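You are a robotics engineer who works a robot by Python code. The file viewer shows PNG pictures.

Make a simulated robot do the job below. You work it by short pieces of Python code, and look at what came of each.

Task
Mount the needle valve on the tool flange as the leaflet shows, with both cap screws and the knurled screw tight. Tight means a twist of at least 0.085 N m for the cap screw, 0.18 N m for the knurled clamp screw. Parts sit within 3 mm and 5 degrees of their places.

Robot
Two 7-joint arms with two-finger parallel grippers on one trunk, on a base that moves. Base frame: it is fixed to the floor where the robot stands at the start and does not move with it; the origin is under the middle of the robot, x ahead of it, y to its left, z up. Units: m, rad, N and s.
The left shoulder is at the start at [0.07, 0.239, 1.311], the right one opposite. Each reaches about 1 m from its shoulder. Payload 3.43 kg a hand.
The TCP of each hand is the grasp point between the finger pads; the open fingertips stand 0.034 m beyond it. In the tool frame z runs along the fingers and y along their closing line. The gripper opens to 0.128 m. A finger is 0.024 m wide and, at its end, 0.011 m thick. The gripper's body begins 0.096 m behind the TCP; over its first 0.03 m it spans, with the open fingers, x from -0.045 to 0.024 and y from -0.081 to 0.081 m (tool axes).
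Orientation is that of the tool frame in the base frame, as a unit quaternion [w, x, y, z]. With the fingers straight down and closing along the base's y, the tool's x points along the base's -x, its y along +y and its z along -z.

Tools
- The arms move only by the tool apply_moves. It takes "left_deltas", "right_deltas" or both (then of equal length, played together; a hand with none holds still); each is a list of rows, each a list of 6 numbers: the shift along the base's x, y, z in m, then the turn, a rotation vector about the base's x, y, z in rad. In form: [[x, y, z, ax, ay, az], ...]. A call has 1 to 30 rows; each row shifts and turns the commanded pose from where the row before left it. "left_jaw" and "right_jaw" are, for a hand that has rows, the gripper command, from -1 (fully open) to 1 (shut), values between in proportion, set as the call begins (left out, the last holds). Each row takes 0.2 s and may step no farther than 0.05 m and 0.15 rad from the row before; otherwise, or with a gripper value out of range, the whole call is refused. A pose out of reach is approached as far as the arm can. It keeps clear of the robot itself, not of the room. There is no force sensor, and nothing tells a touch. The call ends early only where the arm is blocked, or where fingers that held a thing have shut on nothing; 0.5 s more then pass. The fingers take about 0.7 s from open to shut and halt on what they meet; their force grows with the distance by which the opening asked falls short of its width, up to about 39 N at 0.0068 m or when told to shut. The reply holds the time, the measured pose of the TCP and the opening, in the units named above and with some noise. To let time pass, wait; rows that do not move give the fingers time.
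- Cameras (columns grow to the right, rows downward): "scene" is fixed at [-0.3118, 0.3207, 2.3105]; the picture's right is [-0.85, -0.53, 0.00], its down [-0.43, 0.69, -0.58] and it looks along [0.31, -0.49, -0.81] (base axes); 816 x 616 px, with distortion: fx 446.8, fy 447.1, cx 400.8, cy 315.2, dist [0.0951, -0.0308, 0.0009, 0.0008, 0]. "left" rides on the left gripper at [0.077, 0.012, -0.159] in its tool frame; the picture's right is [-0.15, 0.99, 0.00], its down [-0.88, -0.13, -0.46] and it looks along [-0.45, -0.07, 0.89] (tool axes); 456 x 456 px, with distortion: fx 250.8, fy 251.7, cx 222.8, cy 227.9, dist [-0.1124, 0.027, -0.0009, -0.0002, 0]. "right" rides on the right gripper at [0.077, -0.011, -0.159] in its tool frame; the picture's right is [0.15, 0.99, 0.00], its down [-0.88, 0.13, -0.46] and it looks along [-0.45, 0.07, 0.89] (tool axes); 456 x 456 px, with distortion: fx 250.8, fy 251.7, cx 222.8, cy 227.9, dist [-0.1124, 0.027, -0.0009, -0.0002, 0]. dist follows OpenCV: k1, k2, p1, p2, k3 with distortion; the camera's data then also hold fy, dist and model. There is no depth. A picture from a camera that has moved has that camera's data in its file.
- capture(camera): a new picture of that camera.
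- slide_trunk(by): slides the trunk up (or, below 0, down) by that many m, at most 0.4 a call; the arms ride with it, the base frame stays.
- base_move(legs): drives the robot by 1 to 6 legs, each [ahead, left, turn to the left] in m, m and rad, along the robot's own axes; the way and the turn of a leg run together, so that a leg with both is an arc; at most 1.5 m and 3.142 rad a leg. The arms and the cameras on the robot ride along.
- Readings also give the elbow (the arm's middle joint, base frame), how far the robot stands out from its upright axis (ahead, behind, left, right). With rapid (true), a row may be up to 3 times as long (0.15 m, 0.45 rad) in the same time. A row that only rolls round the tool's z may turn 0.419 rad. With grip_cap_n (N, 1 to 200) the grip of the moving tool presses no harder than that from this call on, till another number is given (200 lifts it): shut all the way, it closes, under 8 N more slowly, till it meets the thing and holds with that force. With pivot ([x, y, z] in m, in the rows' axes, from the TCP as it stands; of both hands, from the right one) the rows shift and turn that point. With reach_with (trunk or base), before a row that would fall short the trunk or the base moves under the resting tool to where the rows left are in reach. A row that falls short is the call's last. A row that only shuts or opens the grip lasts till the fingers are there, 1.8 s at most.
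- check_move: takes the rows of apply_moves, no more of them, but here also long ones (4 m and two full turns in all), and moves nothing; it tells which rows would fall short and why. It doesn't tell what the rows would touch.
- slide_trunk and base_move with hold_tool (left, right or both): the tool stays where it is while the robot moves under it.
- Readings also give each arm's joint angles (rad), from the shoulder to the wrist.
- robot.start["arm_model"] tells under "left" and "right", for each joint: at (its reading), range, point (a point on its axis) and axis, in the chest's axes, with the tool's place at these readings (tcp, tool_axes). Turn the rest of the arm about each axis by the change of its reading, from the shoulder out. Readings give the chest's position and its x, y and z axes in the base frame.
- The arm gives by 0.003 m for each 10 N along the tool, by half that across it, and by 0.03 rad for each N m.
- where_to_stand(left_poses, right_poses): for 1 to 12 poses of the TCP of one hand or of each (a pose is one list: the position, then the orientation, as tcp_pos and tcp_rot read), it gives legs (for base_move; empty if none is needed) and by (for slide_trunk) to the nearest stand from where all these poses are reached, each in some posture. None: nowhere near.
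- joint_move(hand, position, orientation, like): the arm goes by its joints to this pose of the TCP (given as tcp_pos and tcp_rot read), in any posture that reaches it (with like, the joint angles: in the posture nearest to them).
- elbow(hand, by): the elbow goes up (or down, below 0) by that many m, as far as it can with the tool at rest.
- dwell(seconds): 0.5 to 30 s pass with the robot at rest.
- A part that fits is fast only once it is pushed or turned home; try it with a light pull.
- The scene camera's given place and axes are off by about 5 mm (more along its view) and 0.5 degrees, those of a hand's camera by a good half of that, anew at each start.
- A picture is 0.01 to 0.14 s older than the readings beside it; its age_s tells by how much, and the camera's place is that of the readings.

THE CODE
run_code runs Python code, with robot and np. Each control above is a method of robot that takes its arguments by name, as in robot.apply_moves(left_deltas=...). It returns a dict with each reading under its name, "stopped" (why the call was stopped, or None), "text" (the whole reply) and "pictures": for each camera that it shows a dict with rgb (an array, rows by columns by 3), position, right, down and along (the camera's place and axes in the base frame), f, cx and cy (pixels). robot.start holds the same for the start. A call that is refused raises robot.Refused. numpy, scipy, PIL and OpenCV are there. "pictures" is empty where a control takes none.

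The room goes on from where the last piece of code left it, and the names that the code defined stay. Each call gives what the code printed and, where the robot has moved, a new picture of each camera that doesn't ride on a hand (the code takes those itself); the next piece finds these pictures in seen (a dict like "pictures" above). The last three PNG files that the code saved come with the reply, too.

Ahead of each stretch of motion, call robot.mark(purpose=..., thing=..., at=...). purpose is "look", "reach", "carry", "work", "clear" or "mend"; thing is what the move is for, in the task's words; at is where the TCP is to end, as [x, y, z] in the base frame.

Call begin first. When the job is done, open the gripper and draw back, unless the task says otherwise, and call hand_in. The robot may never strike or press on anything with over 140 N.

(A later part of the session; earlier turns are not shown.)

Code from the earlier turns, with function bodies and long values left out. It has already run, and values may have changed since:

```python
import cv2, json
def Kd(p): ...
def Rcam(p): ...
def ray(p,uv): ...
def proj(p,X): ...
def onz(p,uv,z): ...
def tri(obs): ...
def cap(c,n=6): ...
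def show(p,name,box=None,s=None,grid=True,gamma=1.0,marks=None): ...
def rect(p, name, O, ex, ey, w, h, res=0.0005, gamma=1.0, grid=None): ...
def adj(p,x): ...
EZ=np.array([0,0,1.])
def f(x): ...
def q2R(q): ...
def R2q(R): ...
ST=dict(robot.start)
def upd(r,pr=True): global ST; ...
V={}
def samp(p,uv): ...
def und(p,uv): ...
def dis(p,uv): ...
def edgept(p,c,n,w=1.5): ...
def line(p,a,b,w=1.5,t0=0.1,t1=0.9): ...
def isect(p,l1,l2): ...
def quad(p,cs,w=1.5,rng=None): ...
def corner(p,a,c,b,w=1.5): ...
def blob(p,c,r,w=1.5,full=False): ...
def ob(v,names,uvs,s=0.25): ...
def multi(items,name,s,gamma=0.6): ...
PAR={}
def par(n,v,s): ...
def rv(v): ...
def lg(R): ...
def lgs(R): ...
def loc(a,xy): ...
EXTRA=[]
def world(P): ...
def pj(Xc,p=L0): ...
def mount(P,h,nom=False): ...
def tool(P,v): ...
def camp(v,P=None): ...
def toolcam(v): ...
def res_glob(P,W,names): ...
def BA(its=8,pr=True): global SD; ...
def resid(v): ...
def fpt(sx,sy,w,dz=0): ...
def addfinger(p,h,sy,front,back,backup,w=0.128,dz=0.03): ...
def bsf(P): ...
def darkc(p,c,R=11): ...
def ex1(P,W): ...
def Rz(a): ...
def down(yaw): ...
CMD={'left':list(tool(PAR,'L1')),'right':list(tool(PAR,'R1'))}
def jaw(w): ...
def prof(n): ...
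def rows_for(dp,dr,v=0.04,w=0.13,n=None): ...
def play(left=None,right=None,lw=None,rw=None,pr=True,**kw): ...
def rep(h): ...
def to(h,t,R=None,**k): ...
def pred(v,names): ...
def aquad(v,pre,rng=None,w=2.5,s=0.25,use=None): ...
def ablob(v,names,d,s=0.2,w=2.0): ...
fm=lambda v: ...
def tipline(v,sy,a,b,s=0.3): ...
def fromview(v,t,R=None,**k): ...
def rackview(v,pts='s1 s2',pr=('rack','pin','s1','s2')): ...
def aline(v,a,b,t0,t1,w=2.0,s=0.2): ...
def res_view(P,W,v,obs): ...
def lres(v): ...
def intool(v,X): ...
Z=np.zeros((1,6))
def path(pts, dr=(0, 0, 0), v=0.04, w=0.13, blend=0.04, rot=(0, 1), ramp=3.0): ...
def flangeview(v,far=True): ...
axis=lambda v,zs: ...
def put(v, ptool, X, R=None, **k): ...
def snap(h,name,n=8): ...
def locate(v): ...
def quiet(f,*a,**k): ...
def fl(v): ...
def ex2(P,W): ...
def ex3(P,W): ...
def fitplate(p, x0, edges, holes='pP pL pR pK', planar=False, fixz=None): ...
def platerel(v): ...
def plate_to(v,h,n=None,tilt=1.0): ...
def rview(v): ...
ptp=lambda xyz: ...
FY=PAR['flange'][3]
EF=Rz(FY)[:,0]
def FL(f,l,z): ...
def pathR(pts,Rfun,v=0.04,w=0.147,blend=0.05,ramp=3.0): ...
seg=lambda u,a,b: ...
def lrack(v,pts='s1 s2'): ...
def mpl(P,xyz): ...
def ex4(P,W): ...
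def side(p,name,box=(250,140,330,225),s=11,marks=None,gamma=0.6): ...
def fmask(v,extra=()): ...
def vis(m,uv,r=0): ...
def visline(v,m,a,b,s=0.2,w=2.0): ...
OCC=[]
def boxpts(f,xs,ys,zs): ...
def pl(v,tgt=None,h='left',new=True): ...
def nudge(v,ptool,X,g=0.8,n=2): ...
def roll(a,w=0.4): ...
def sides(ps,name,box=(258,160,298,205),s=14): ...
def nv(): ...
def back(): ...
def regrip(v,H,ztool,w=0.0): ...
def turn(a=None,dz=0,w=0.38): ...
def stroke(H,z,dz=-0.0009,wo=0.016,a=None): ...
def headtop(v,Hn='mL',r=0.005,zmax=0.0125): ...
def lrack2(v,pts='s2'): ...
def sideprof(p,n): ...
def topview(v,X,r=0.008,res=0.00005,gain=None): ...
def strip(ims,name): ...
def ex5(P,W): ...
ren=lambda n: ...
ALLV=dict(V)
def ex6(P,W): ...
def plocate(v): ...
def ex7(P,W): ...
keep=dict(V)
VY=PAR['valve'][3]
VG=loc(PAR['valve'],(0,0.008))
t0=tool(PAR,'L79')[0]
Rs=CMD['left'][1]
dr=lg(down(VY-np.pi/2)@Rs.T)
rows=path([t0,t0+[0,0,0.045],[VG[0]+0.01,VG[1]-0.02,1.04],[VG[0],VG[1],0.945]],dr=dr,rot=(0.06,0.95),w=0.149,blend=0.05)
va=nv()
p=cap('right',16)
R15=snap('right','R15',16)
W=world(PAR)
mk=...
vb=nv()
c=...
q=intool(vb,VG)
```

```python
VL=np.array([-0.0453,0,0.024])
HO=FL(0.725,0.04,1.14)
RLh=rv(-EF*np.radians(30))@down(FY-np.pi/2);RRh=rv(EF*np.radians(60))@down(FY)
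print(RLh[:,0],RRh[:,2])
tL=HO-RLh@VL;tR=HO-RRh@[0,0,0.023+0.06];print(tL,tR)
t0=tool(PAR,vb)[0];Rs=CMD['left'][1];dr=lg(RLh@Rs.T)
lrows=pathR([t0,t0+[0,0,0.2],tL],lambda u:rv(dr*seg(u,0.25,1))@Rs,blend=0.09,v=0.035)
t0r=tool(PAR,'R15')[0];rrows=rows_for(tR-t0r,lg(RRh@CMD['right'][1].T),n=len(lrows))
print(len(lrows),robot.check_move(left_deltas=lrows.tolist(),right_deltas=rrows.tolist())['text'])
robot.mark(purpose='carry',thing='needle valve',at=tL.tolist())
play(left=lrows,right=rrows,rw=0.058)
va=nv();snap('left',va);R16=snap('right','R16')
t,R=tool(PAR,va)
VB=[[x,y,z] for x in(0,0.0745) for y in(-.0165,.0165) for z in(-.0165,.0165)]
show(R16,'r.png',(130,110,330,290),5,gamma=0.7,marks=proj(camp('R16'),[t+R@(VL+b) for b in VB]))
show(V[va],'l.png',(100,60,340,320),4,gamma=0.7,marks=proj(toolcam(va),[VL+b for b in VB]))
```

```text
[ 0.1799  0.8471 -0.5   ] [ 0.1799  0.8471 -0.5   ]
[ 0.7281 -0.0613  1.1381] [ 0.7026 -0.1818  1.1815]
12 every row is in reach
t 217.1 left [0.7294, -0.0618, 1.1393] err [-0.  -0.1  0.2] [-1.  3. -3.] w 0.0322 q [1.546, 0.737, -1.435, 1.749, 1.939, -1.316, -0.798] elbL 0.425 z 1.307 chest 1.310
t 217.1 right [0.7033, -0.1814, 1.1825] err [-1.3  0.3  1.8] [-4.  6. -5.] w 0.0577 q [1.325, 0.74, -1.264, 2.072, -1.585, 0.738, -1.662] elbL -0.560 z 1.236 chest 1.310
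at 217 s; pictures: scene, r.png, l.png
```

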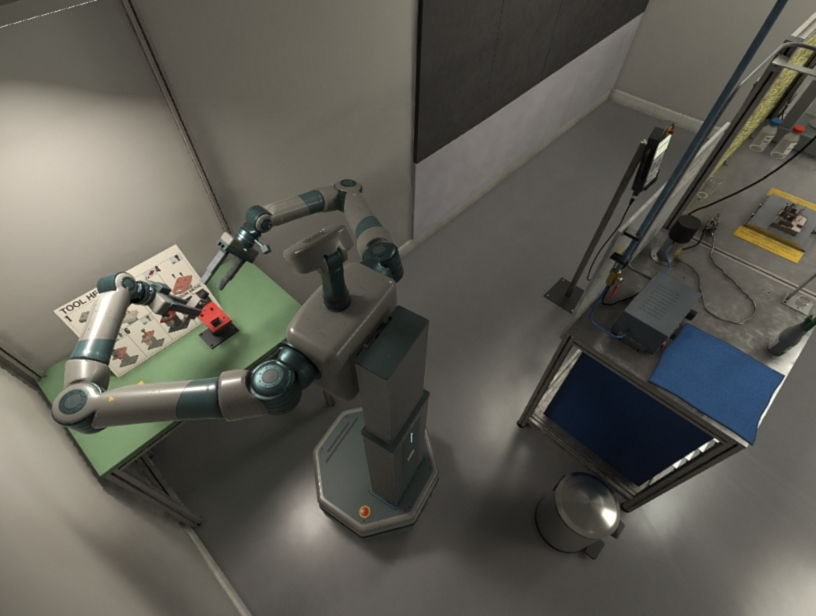

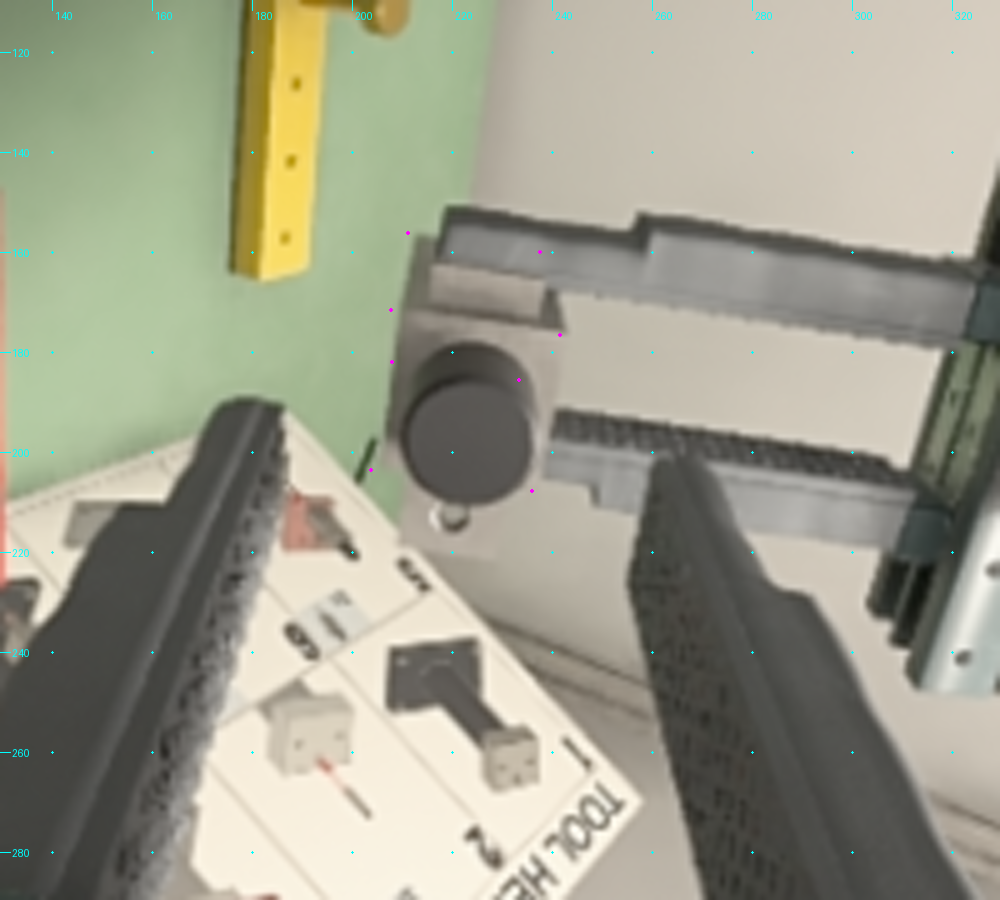

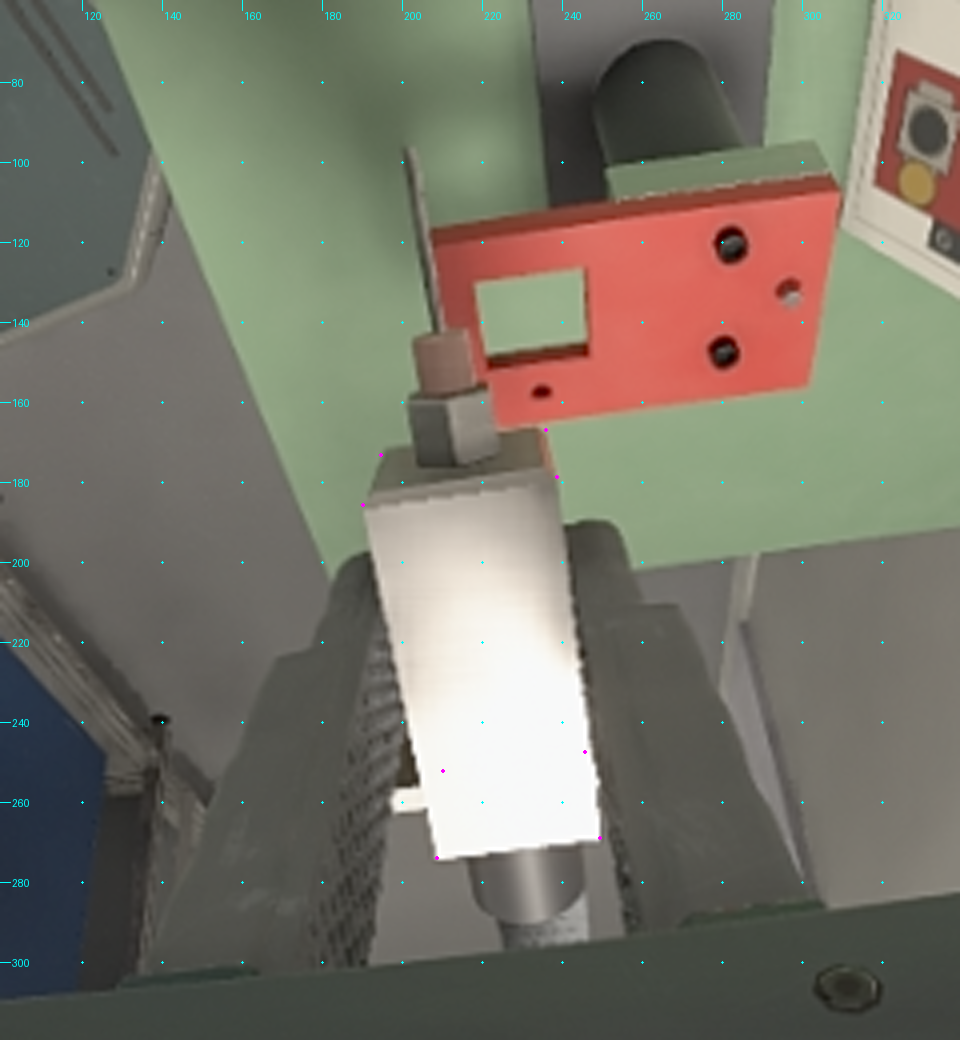

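```python
def valve_in_right(vl,vr):
    t,R=tool(PAR,vl);tr,Rr=tool(PAR,vr);return Rr.T@(t+R@VL-tr),Rr.T@R
t,R=tool(PAR,va);OCC[:]=[np.array([t+R@(VL+b) for b in VB]),np.array([t+R@(VL+[x,y,z]) for x in(0.07,0.135) for y in(-.008,.008) for z in(-.008,.008)])]
print(plocate(va));OCC[:]=[]
o,Rv=valve_in_right(va,'R16');print(o,Rv)
tc=toolcam('R16');capc=blob(R16,(223,197.5),12.8,2,True);print(capc)
print('cap',[onz(tc,capc[0],o[2]-h) for h in(0.02,0.022,0.024)],'corners',onz(tc,(209.3,171),o[2]),onz(tc,(242.8,176),o[2]))
tl=toolcam(va);print('ear',onz(tl,(201,256.5),0.0115),onz(tl,(201,262.3),0.0115),'cap end',onz(tl,(232,290),0.024-0.012),'needle',onz(tl,(201.5,95.5),0.024),'chamfer',onz(tl,(214,179.3),0.009))
# ear height from the earlier views
print(tri([(camp('L80'),(203.3,221.8)),(camp('L1'),(190,19)),(camp('L2'),(21,92.7))]),tri([(camp('L80'),(203.8,226.3)),(camp('L1'),(186.5,18.8)),(camp('L2'),(16.5,93.7))]),world(PAR)['vNR'])
show(R16,'r.png',(195,145,255,230),12,gamma=0.8,marks=proj(tc,[o+Rv@b for b in VB]))
```

```text
22.432490559496213
[-0.0002  0.0007  0.084 ] [[ 0.001  -1.     -0.0039]
 [ 0.006   0.0039 -1.    ]
 [ 1.      0.001   0.006 ]]
(array([223.4166, 198.2465]), 24.913156509399414, 27.746713638305664, 35)
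cap [array([-0.0018,  0.0017,  0.064 ]), array([-0.0011,  0.0016,  0.062 ]), array([-0.0003,  0.0014,  0.06  ])] corners [ 0.0164 -0.0147  0.084 ] [0.0163 0.0181 0.084 ]
ear [-0.0302 -0.0204  0.0115] [-0.0357 -0.0214  0.0115] cap end [-0.0686 -0.0004  0.012 ] needle [ 0.0834 -0.0002  0.024 ] chamfer [0.0308 0.     0.009 ]
(array([0.6926, 0.042 , 0.8667]), [0.0003, 0.0002, 0.0002]) (array([0.6914, 0.0372, 0.8665]), [0.0002, 0.0, 0.0003]) [0.6968 0.0265 0.8721]
at 217 s; pictures: r.png
```

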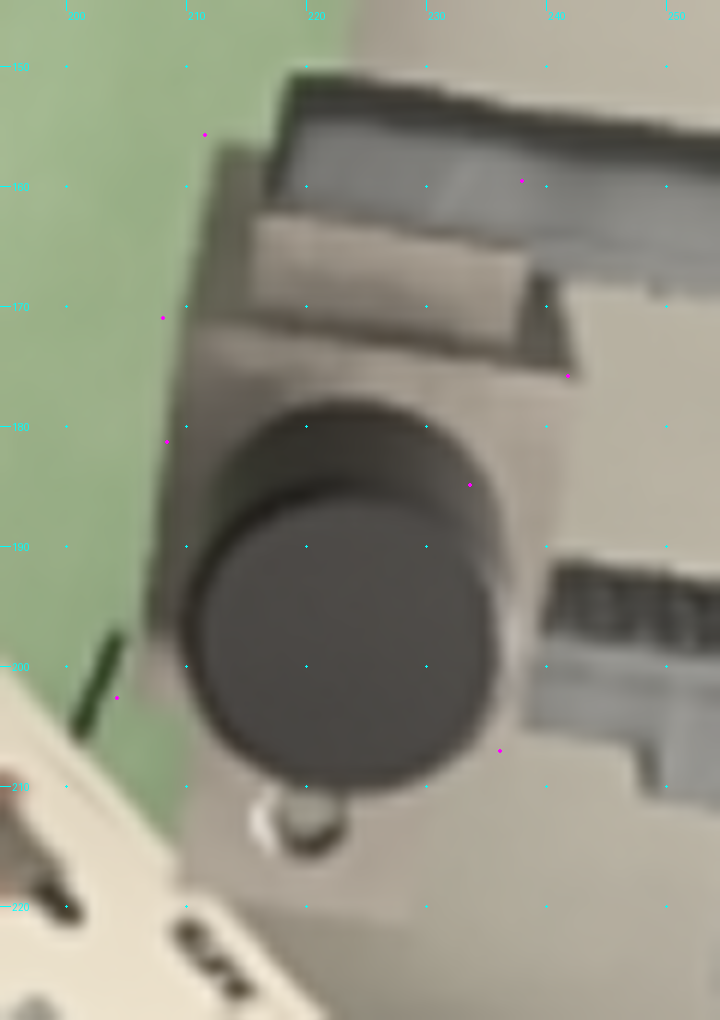

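```python
tr,Rr=tool(PAR,'R16');d=Rr@np.array([-0.0002,0.0016,0.084-0.022])
robot.mark(purpose='reach',thing='needle valve',at=(tr+d).tolist())
play(right=rows_for(d,Rr@[-0.003,0,-0.002],n=6),rw=0.05)
vb=nv();snap('left',vb);R17=snap('right','R17')
t,R=tool(PAR,vb);OCC[:]=[np.array([t+R@(VL+b) for b in VB]),np.array([t+R@(VL+[x,y,z]) for x in(0.07,0.135) for y in(-.008,.008) for z in(-.008,.008)])]
print(plocate(vb));OCC[:]=[]
o,Rv=valve_in_right(vb,'R17');print(o,Rv)
def capfit(v,o):
    tc=toolcam(v);X=np.array(o)-[0,0,0.024];uv=proj(tc,X)[0];c=blob(V[v],uv,0.012*250/((X-tc['position'])@tc['along']),3,True)
    an=np.linspace(0,2*np.pi,60,endpoint=False)
    def model(x):
        e=cv2.fitEllipse(proj(tc,np.c_[x[0]+x[2]*np.cos(an),x[1]+x[2]*np.sin(an),np.full(60,X[2])]).astype(np.float32));return np.r_[e[0],np.sqrt(e[1][0]*e[1][1])]
    x=np.array([X[0],X[1],0.012])
    for i in range(3):
        m=model(x);J=np.stack([(model(x+1e-4*np.eye(3)[k])-m)/1e-4 for k in range(3)],1);x+=np.linalg.solve(J,np.r_[c[0],np.sqrt(c[1]*c[2])]-m)
    return x,c
print(capfit('R16',[0,0.0016,0.084]),capfit('R17',o))
tc=toolcam('R17');show(R17,'r.png',(170,140,280,270),8,gamma=0.7,marks=proj(tc,[o+Rv@b for b in VB]))
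show(V[vb],'l.png',(170,200,290,310),8,gamma=0.7)
```

```text
t 218.8 right [0.7153, -0.1273, 1.1535] err [-0.9  1.3  2.7] [-1.  2. -4.] w 0.0497 q [1.288, 0.613, -1.3, 2.005, -1.726, 0.712, -1.59] elbL -0.512 z 1.214 chest 1.310
6.969344972067341
[ 0.     -0.0023  0.0209] [[ 0.0014 -1.     -0.0001]
 [-0.0009  0.0001 -1.    ]
 [ 1.      0.0014 -0.0009]]
(array([-0.0005,  0.0016,  0.0124]), (array([223.5576, 198.1771]), 24.83576011657715, 28.105243682861328, 34)) (array([ 0.0005, -0.0014,  0.0127]), (array([219.8577, 228.6351]), 32.93383026123047, 37.42539596557617, 34))
at 219 s; pictures: scene, r.png, l.png
```

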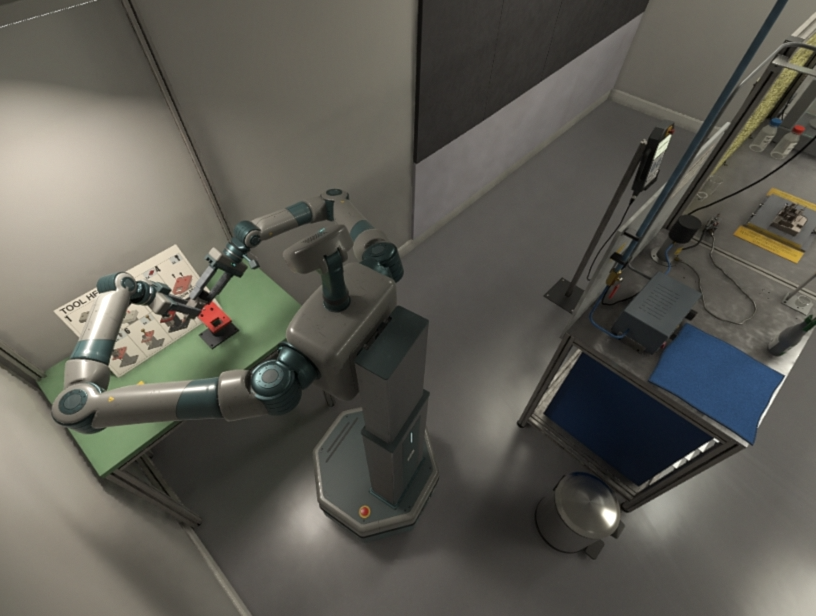

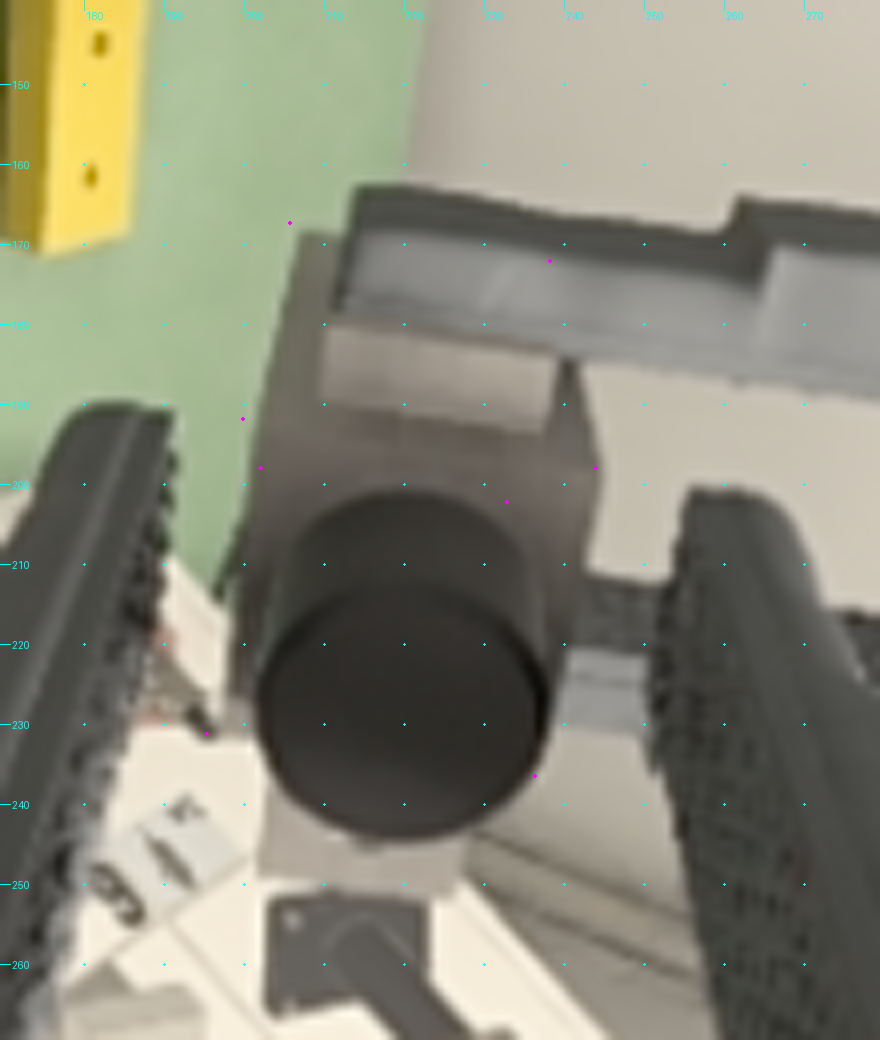

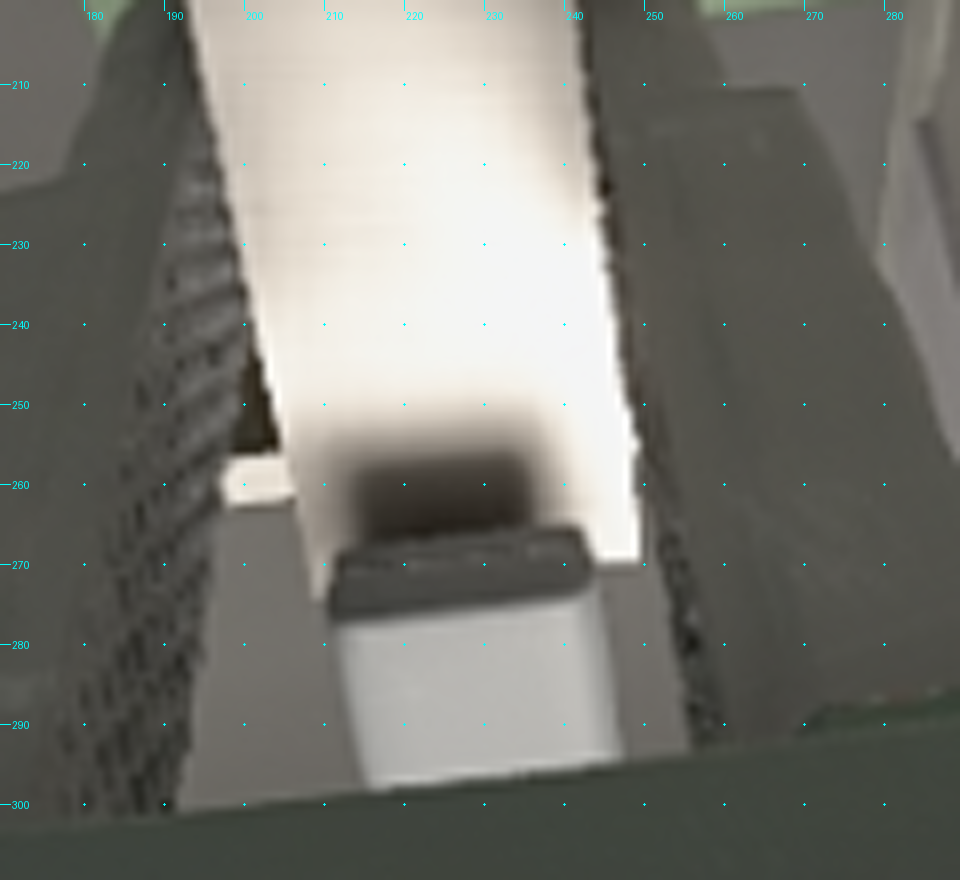

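```python
tr,Rr=tool(PAR,'R17')
play(right=np.vstack([np.r_[Rr@[0.0002,-0.001,-0.0003],0,0,0],Z,Z]),rw=0.0)
R18=snap('right','R18');print(capfit('R18',[0,0,0.0215])[0])
if 0.030<ST['right_gripper_width']<0.034:
    robot.mark(purpose='clear',thing='needle valve',at=(CMD['left'][0]-0.06*CMD['left'][1][:,2]).tolist())
    play(left=Z,lw=0.052)
    vc=nv();snap('left',vc);R19=snap('right','R19');print(capfit('R19',[0,0,0.0215])[0]);rep('right')
    RV=np.array([[0,-1,0],[0,0,-1],[1,0,0.]]);o=np.array([0,0,0.0215])
    multi([(p,(180,150,270,265),proj(tc,[o+RV@b for b in VB])) for p in(R18,R19)],'r.png',7,0.7)
    show(V[vc],'l.png',(150,80,300,310),5,gamma=0.7,marks=proj(toolcam(vc),[VL+b for b in VB]+[[0.0834,0,0.024]]))
```

```text
t 219.7 right [0.7137, -0.1279, 1.1502] err [-2.2  1.4  0.1] [-3.  5. -8.] w 0.0326 q [1.286, 0.613, -1.302, 2.009, -1.733, 0.712, -1.583] elbL -0.512 z 1.214 chest 1.310
[-0.0005 -0.0001  0.0126]
t 220.3 left [0.7297, -0.0617, 1.1397] err [ 0.3 -0.   0.6] [-2.  1.  5.] w 0.0513 q [1.546, 0.737, -1.433, 1.751, 1.937, -1.314, -0.792] elbL 0.425 z 1.306 chest 1.310
[-0.0005  0.0001  0.0126]
t 220.3 right [0.7134, -0.1283, 1.1504] err [-2.5  1.   0.3] [-8.  6. -5.] w 0.0326 q [1.288, 0.611, -1.304, 2.007, -1.731, 0.716, -1.583] elbL -0.512 z 1.215 chest 1.310
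at 220 s; pictures: scene, r.png, l.png
```

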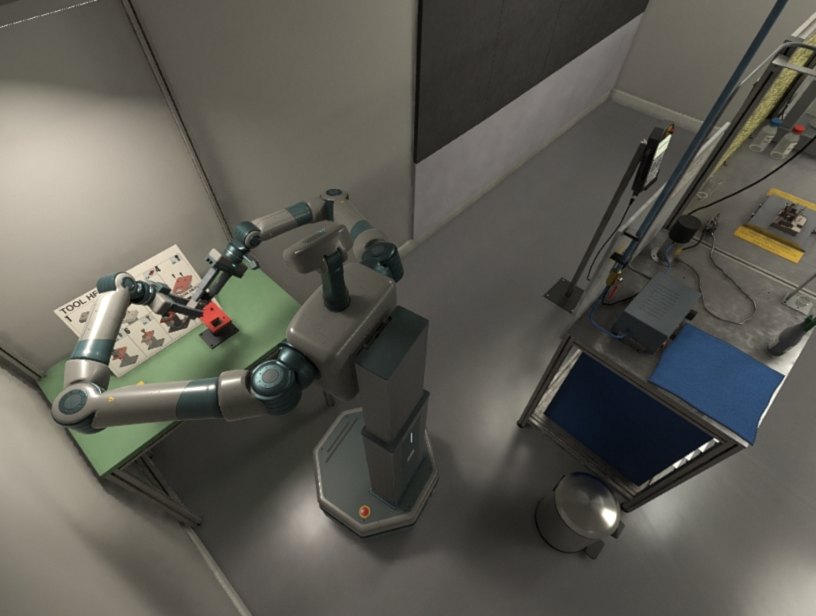

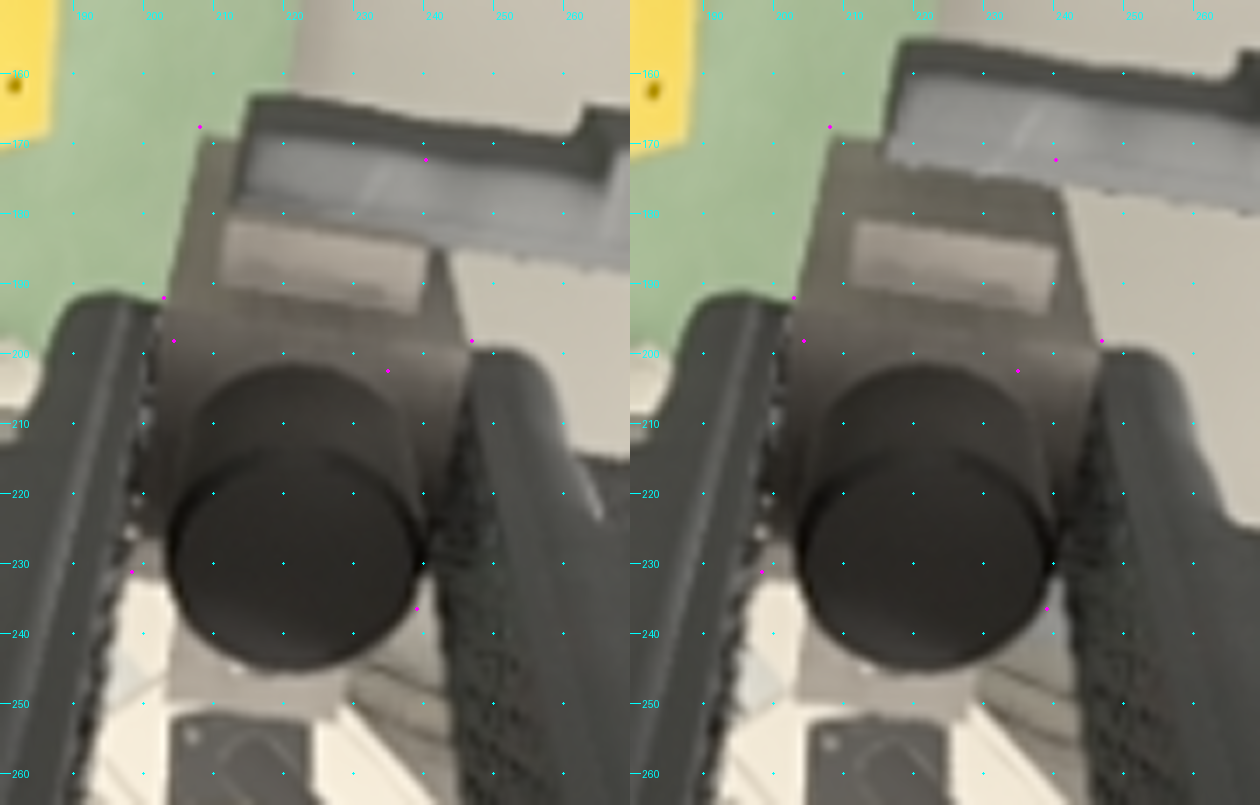

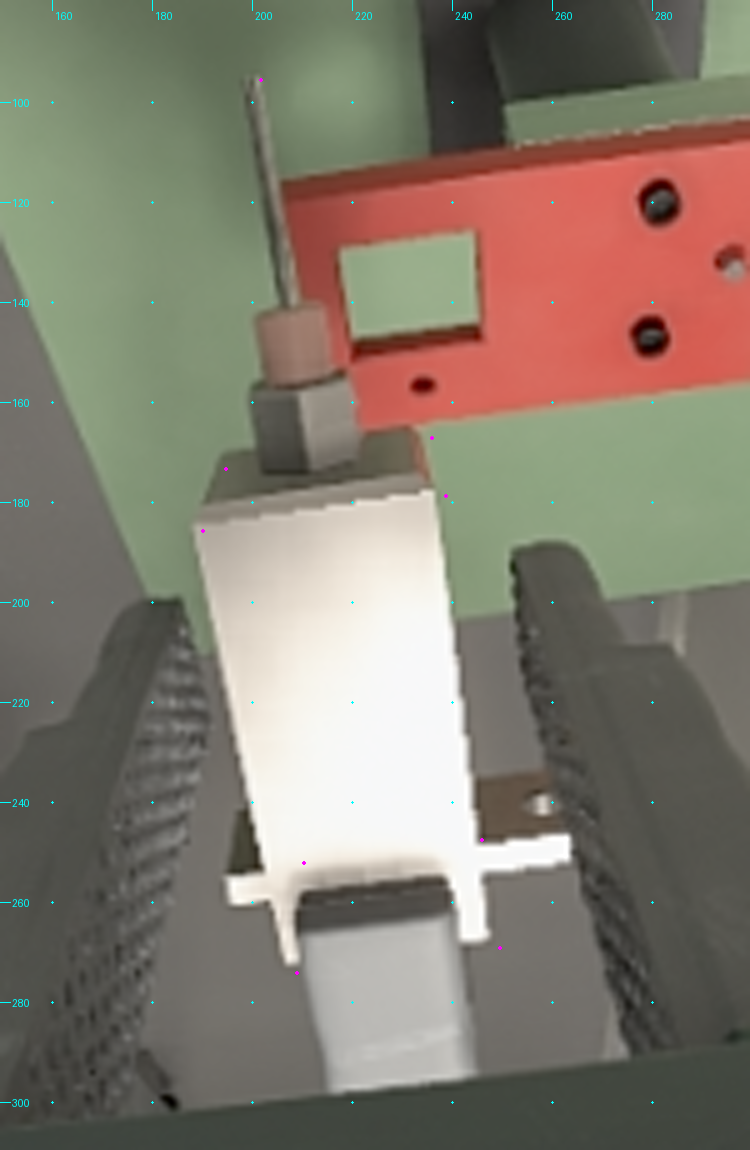

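```python
WC=mpl(PAR,(0.06,0.0));PY=PAR['flange'][3]+PAR['mp'][3];KN=PAR['kn'].copy();print(WC,KN)
t0,Rs=CMD['left'];p1=t0-0.075*Rs[:,2];e=lg(RLh@Rs.T)
lrows=pathR([t0,p1,FL(0.70,0.30,1.17),[KN[0],KN[1],1.08],[KN[0],KN[1],0.99]],lambda u:rv(EF*np.radians(30)*seg(u,0.15,0.75))@rv(-EF*np.radians(30))@Rz(1.8*seg(u,0.2,1))@down(FY-np.pi/2),blend=0.04,v=0.03)
t0r,Rsr=CMD['right'];Rt=down(PY-np.pi/2);dr=lg(Rt@Rsr.T)
rrows=pathR([t0r,[WC[0],WC[1],1.165]],lambda u:rv(dr*u)@Rsr,v=0.01,w=0.13)
rrows=np.vstack([np.zeros((6,6)),rrows]);print(len(lrows),len(rrows))
n=max(len(lrows),len(rrows));pad=lambda r:np.vstack([r,np.zeros((n-len(r),6))])
print(robot.check_move(left_deltas=pad(lrows).tolist(),right_deltas=pad(rrows).tolist())['text'])
# clearance: valve and right hand against left hand
def run(t,R,rows):
    for x in rows:t=t+x[:3];R=rv(x[3:])@R;yield t,R
LP=np.array([[0,y,z] for y in(-.03,.03) for z in(0.034,0,-.04)]+[[0,y,-.12] for y in(-.08,0,.08)]+[[.08,0,-.16],[0,0,-.236]])
VP=np.array([[0,0,z] for z in np.linspace(0.06,0.15,8)])
for (tl_,Rl),(tr_,Rr) in zip(run(t0,Rs,pad(lrows)),run(t0r,Rsr,pad(rrows))):
    A=tl_+LP@Rl.T;B=tr_+VP@Rr.T;C=tr_+LP[6:]@Rr.T
    print('%.3f/%.3f/%.3f'%(np.linalg.norm(A[:,None]-B,axis=2).min(),np.linalg.norm(A[:,None]-C,axis=2).min(),B[-1,2]),end=' ')
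```

```text
[ 0.7376 -0.1201  0.9752] [0.7287 0.203  0.9132]
19 23
every row is in reach
0.030/0.188/1.076 0.034/0.188/1.076 0.051/0.189/1.076 0.070/0.201/1.076 0.081/0.222/1.076 0.088/0.243/1.076 0.099/0.263/1.073 0.120/0.280/1.069 0.142/0.289/1.063 0.164/0.290/1.057 0.183/0.290/1.051 0.199/0.288/1.044 0.216/0.288/1.039 0.231/0.285/1.033 0.244/0.284/1.029 0.238/0.286/1.024 0.232/0.291/1.021 0.232/0.294/1.018 0.235/0.290/1.016 0.239/0.280/1.015 0.241/0.271/1.014 0.243/0.267/1.015 0.243/0.266/1.015
at 220 s; pictures: scene
```

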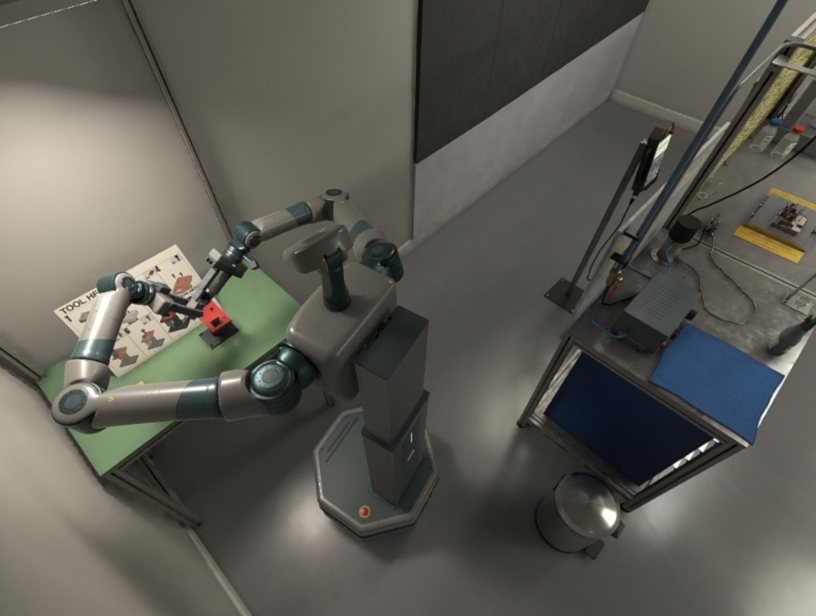

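```python
rrows=np.vstack([np.zeros((5,6)),pathR([t0r,[WC[0],WC[1],1.148]],lambda u:rv(dr*u)@Rsr,v=0.01,w=0.13)])
robot.mark(purpose='carry',thing='needle valve',at=[WC[0],WC[1],1.012])
play(left=lrows,right=rrows)
R20=snap('right','R20');print(capfit('R20',[0,0,0.0215])[0])
VO=np.array([-0.0003,0,0.0215])
def valveocc(v):
    t,R=tool(PAR,v);f=lambda q:t+R@(VO+q)
    return [boxpts(f,(-.0175,.0175),(-.0175,.0175),(0,.076)),boxpts(f,(-.04,.024),(-.0125,.0125),(.009,.015)),boxpts(f,(-.013,.013),(-.013,.013),(-.025,0)),boxpts(f,(-.008,.008),(-.008,.008),(.07,.13))]
def rv_(v,new=True):
    if new:snap('right',v)
    OCC[:]=valveocc(v);p=pl(v,WC,h='right',new=False);OCC[:]=[]
    t,R=tool(PAR,v);print('  rot mrad (F,L,Z)',np.round(1000*Rz(FY).T@lg(R@down(PY-np.pi/2).T),1));return p
rv_('R20',False)
show(R20,'r.png',(140,80,320,260),6,gamma=0.8,marks=np.vstack([pred('R20','mFL mFR mNL mNR oFL oFR oNL oNR bNL bFL'),proj(tc,[VO+RV@b for b in VB])]))
```

```text
t 225.7 left [0.728, 0.2025, 0.9886] err [-0.7 -0.5 -1.4] [-2.  4.  2.] w 0.0513 q [1.541, 1.011, -1.751, 1.751, 1.515, -1.37, 0.768] elbL 0.486 z 1.296 chest 1.310
t 225.7 right [0.7359, -0.1183, 1.1488] err [-1.7  1.8  0.8] [ 2.  4. -3.] w 0.0326 q [1.599, 0.113, -1.396, 1.484, -1.559, 1.745, 0.026] elbL -0.297 z 1.331 chest 1.310
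[-0.0016 -0.      0.012 ]
R20 cost 7.7/8 [ 0.7357 -0.1185  1.1491] err [-1.8  1.6  1.1] [ 1.7  3.6 -3.3] tilt [-3.6  1.7] target in tool [ -1.28   2.82 173.94]  (F,L) [ 2.8  -1.31]
  rot mrad (F,L,Z) [ 1.   3.9 -3.3]
at 226 s; pictures: scene, r.png
```

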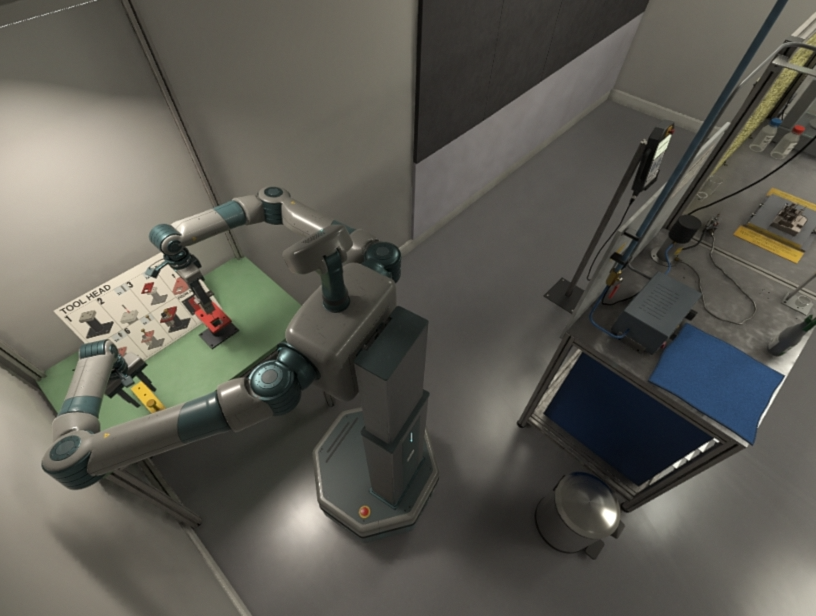

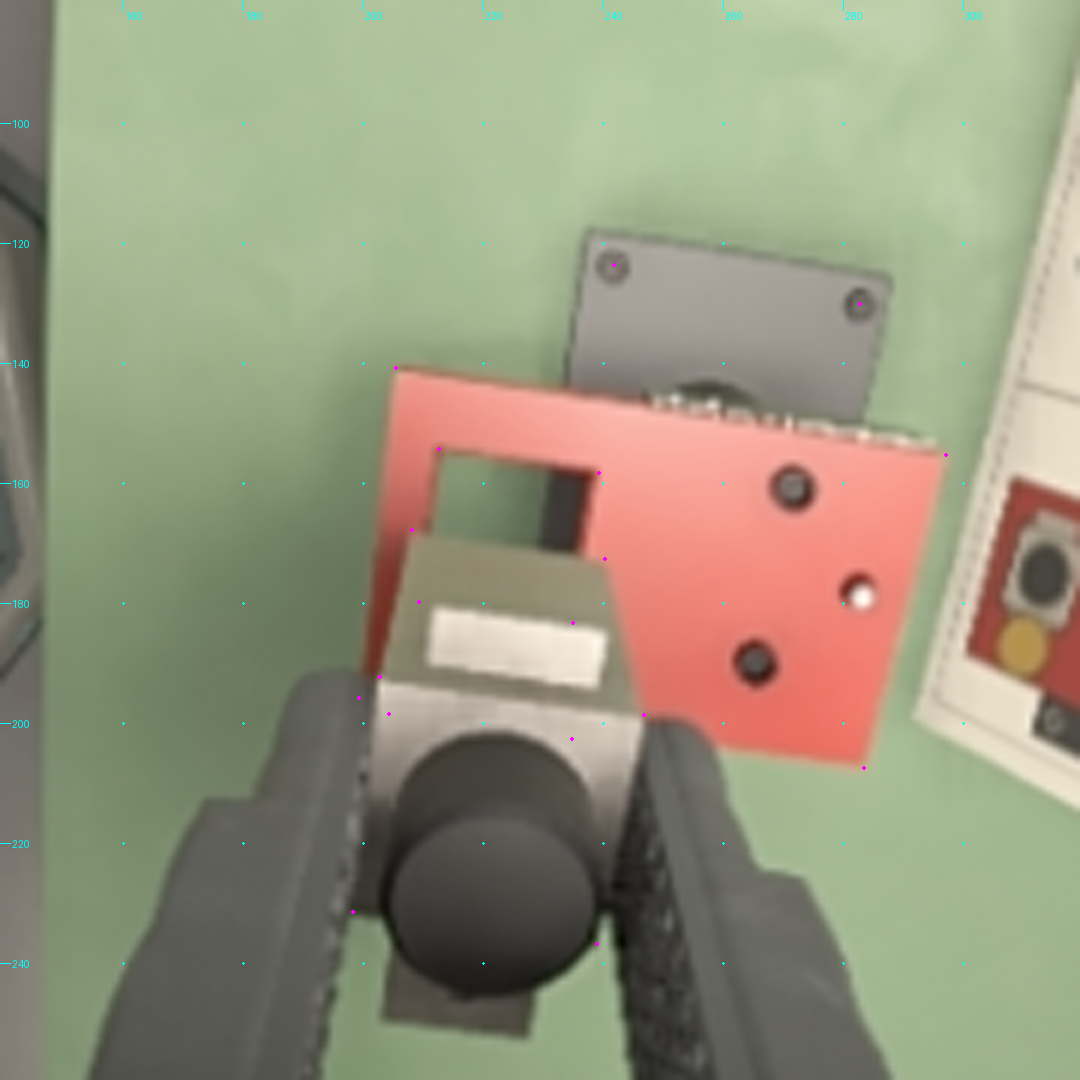

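```python
def vedges(v):
    p=V[v];lb=line(p,(208,168.6),(240,172.8));l1=line(p,(208,168.6),(202.7,192));l2=line(p,(240,172.8),(246.3,198));lt=line(p,(202.7,192.7),(246.3,198.7))
    a,b=onz(tc,isect(p,lb,l1),0.096),onz(tc,isect(p,lb,l2),0.096);c,d=onz(tc,isect(p,lt,l1),0.0215),onz(tc,isect(p,lt,l2),0.0215)
    print('bottom',np.round(1000*a,2),np.round(1000*b,2),'top',np.round(1000*c,2),np.round(1000*d,2));return (a+b)/2-[0.0165,0,-0.0015]
VBOT=vedges('R20');print(VBOT)
t,R=tool(PAR,'R20');Rg=rv(0.5*lg(down(PY-np.pi/2)@R.T))@R
play(right=put('R20',VBOT,WC+[0,0,0.006],Rg,n=7))
R21=rv_('R21');print(vedges('R21'))
show(R21,'r.png',(170,125,280,215),10,gamma=0.8,marks=np.vstack([pred('R21','mFL mFR mNL mNR oFL oFR oNL oNR bNL bFL')]))
```

```text
bottom [ 15.72 -16.51  96.  ] [16.07 16.59 96.  ] top [ 15.73 -16.66  21.5 ] [15.61 16.45 21.5 ]
[-0.0006  0.      0.0975]
t 227.6 right [0.7368, -0.1212, 1.0786] err [-2.9 -0.   1.1] [ 6.  6. -5.] w 0.0326 q [1.508, 0.127, -1.457, 1.503, -1.642, 1.667, 0.019] elbL -0.307 z 1.288 chest 1.310
R21 cost 24.6/6 [ 0.7376 -0.1212  1.0793] err [-2.1  0.   1.8] [ 4.5  5.1 -5.7] tilt [-3.3  3.7] target in tool [  0.72   0.2  104.14]  (F,L) [0.21 0.72]
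  rot mrad (F,L,Z) [ 2.9  4.  -4.1]
bottom [ 15.76 -16.07  96.  ] [16.13 16.51 96.  ] top [ 15.73 -16.78  21.5 ] [15.61 16.65 21.5 ]
[-0.0006  0.0002  0.0975]
at 228 s; pictures: scene, r.png
```

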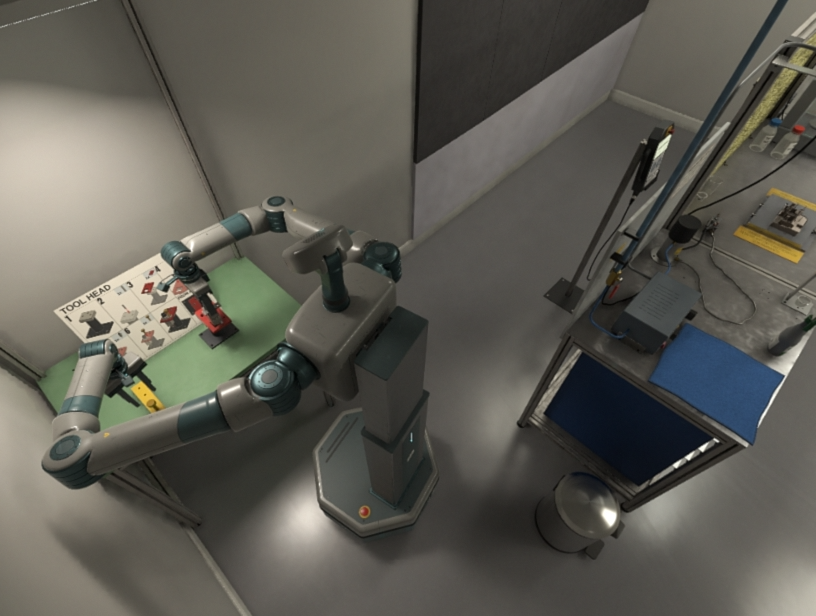

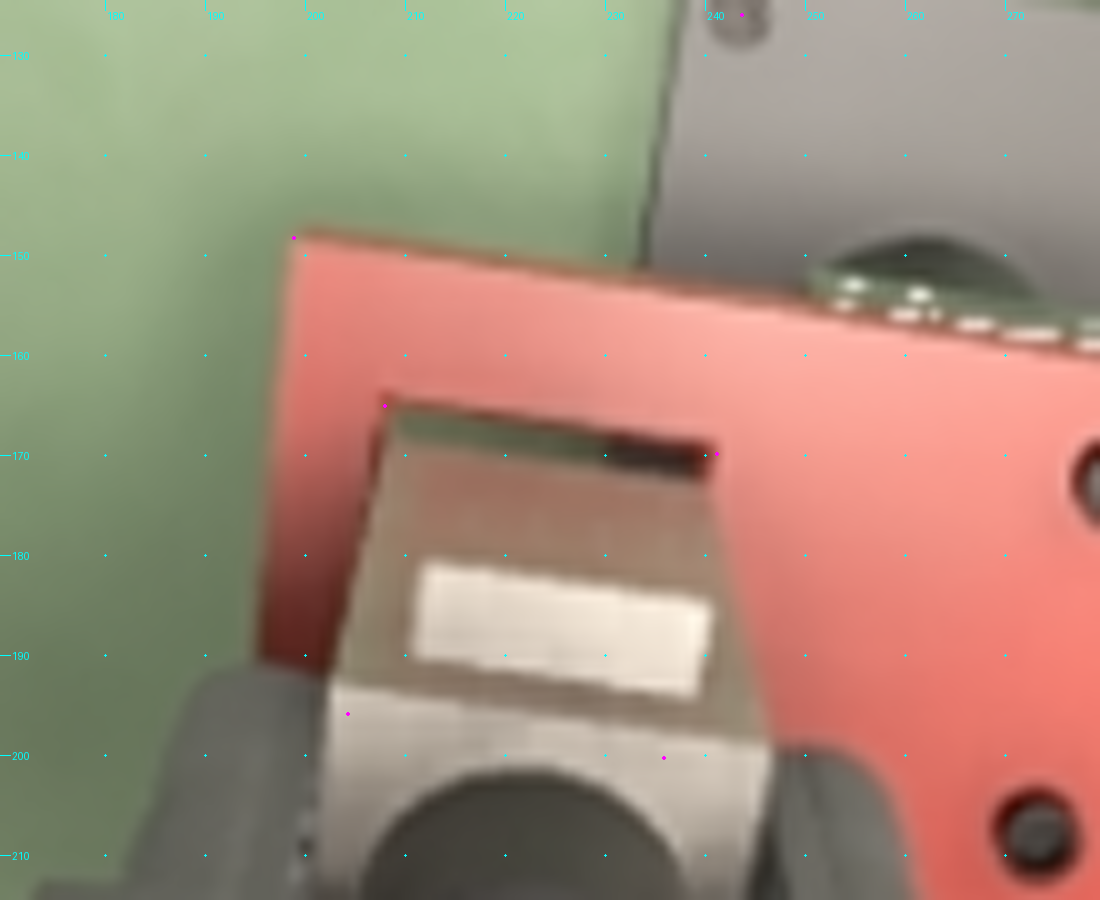

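```python
play(right=rows_for(FL(0,0.0009,-0.006),[0,0,0.002],n=2))
R22=rv_('R22');q=intool('R22',WC)-VBOT;vs=['R22']
if max(abs(q[0]),abs(q[1]))<0.0011:
    play(right=np.vstack([nudge('R22',VBOT,WC-[0,0,0.0015],g=0.6,n=1),rows_for([0,0,-0.014],[0,0,0],n=4)]))
    R23=rv_('R23');vs.append('R23')
multi([(V[v],(185,140,265,215)) for v in vs],'r.png',8,0.8)
```

```text
t 228.4 right [0.738, -0.1198, 1.0743] err [-1.9  0.5  2.8] [ 6.  6. -7.] w 0.0326 q [1.501, 0.126, -1.463, 1.497, -1.648, 1.662, 0.016] elbL -0.304 z 1.285 chest 1.310
R22 cost 20.0/6 [ 0.7384 -0.1206  1.0741] err [-1.5 -0.3  2.6] [ 4.5  5.2 -7.2] tilt [-3.4  3.7] target in tool [ 0.02 -0.47 98.95]  (F,L) [-0.47  0.02]
  rot mrad (F,L,Z) [ 2.9  4.1 -3.6]
t 229.7 right [0.7379, -0.1207, 1.057] err [-1.8 -0.9  2.4] [ 3.  6. -7.] w 0.0326 q [1.478, 0.126, -1.478, 1.497, -1.67, 1.642, 0.016] elbL -0.307 z 1.274 chest 1.310
R23 cost 6.4/6 [ 0.7379 -0.12    1.0572] err [-1.7 -0.2  2.6] [ 2.7  5.3 -7.2] tilt [-3.5  1.9] target in tool [-0.25  0.01 82.08]  (F,L) [ 0.   -0.25]
  rot mrad (F,L,Z) [ 1.1  3.8 -3.6]
at 230 s; pictures: scene, r.png
```

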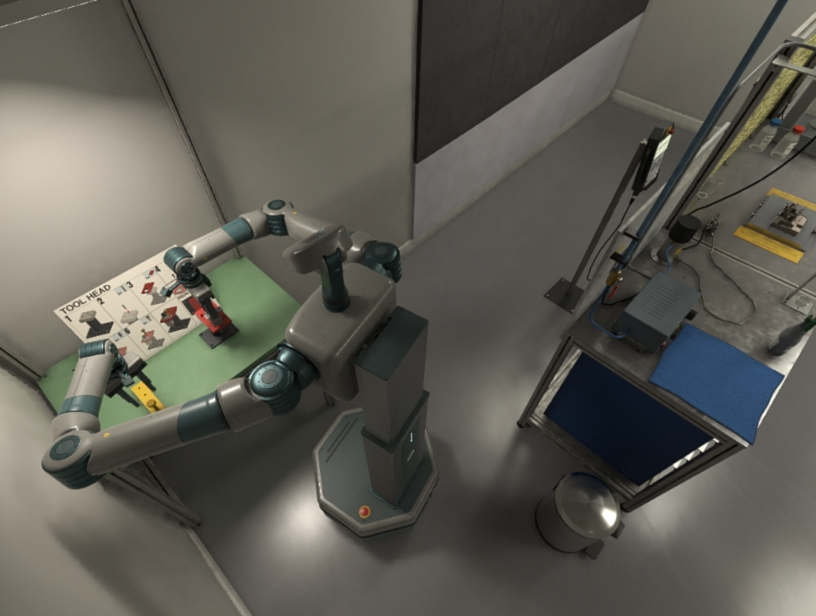

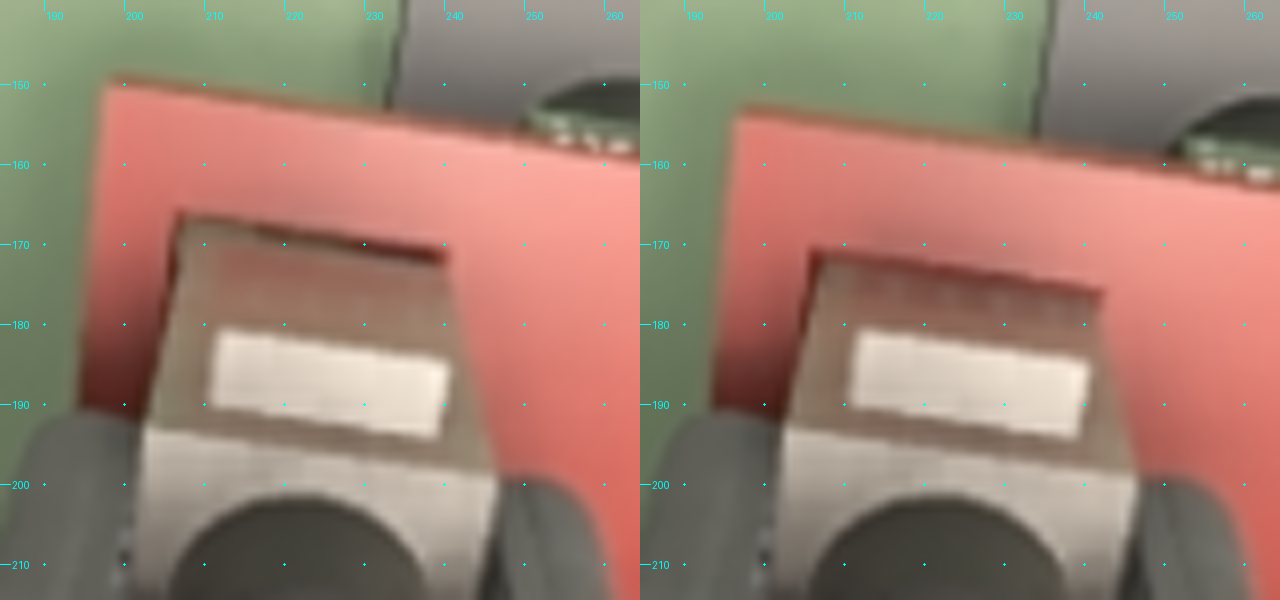

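```python
play(right=rows_for([0,0,-0.0425],Rz(FY)@[0,-0.002,0.001],n=8))
R24=rv_('R24')
if intool('R24',WC)[2]<0.0412:
    robot.mark(purpose='work',thing='needle valve',at=[WC[0],WC[1],1.012])
    play(right=rows_for([0,0,-0.0075],[0,0,0],n=4));R25=rv_('R25');vedges('R25') if False else None
multi([(V[v],(170,140,290,265)) for v in list(V)[-2:]],'r.png',6,0.8)
```

```text
t 231.9 right [0.7362, -0.1201, 1.0141] err [-3.5 -0.3  2. ] [-6.  6. -2.] w 0.0326 q [1.426, 0.122, -1.518, 1.484, -1.721, 1.595, 0.0] elbL -0.302 z 1.252 chest 1.310
R24 cost 13.8/6 [ 0.7377 -0.1196  1.0138] err [-1.9  0.2  1.7] [-5.3  5.  -1.7] tilt [-1.3 -6.6] target in tool [-0.24 -0.06 38.67]  (F,L) [-0.06 -0.23]
  rot mrad (F,L,Z) [-6.7 -0.1  3. ]
t 232.9 right [0.7382, -0.1204, 1.0103] err [-1.5 -0.6  5.7] [-3. -0.  0.] w 0.0326 q [1.421, 0.122, -1.522, 1.484, -1.73, 1.588, 0.0] elbL -0.302 z 1.248 chest 1.312
R25 cost 5.9/6 [ 0.7374 -0.1196  1.01  ] err [-2.2  0.2  5.4] [-2.8  0.1  0.8] tilt [ 3.7 -4.1] target in tool [-0.36  0.11 34.85]  (F,L) [ 0.11 -0.36]
  rot mrad (F,L,Z) [-3.2 -4.4  5.4]
at 233 s; pictures: scene, r.png
```

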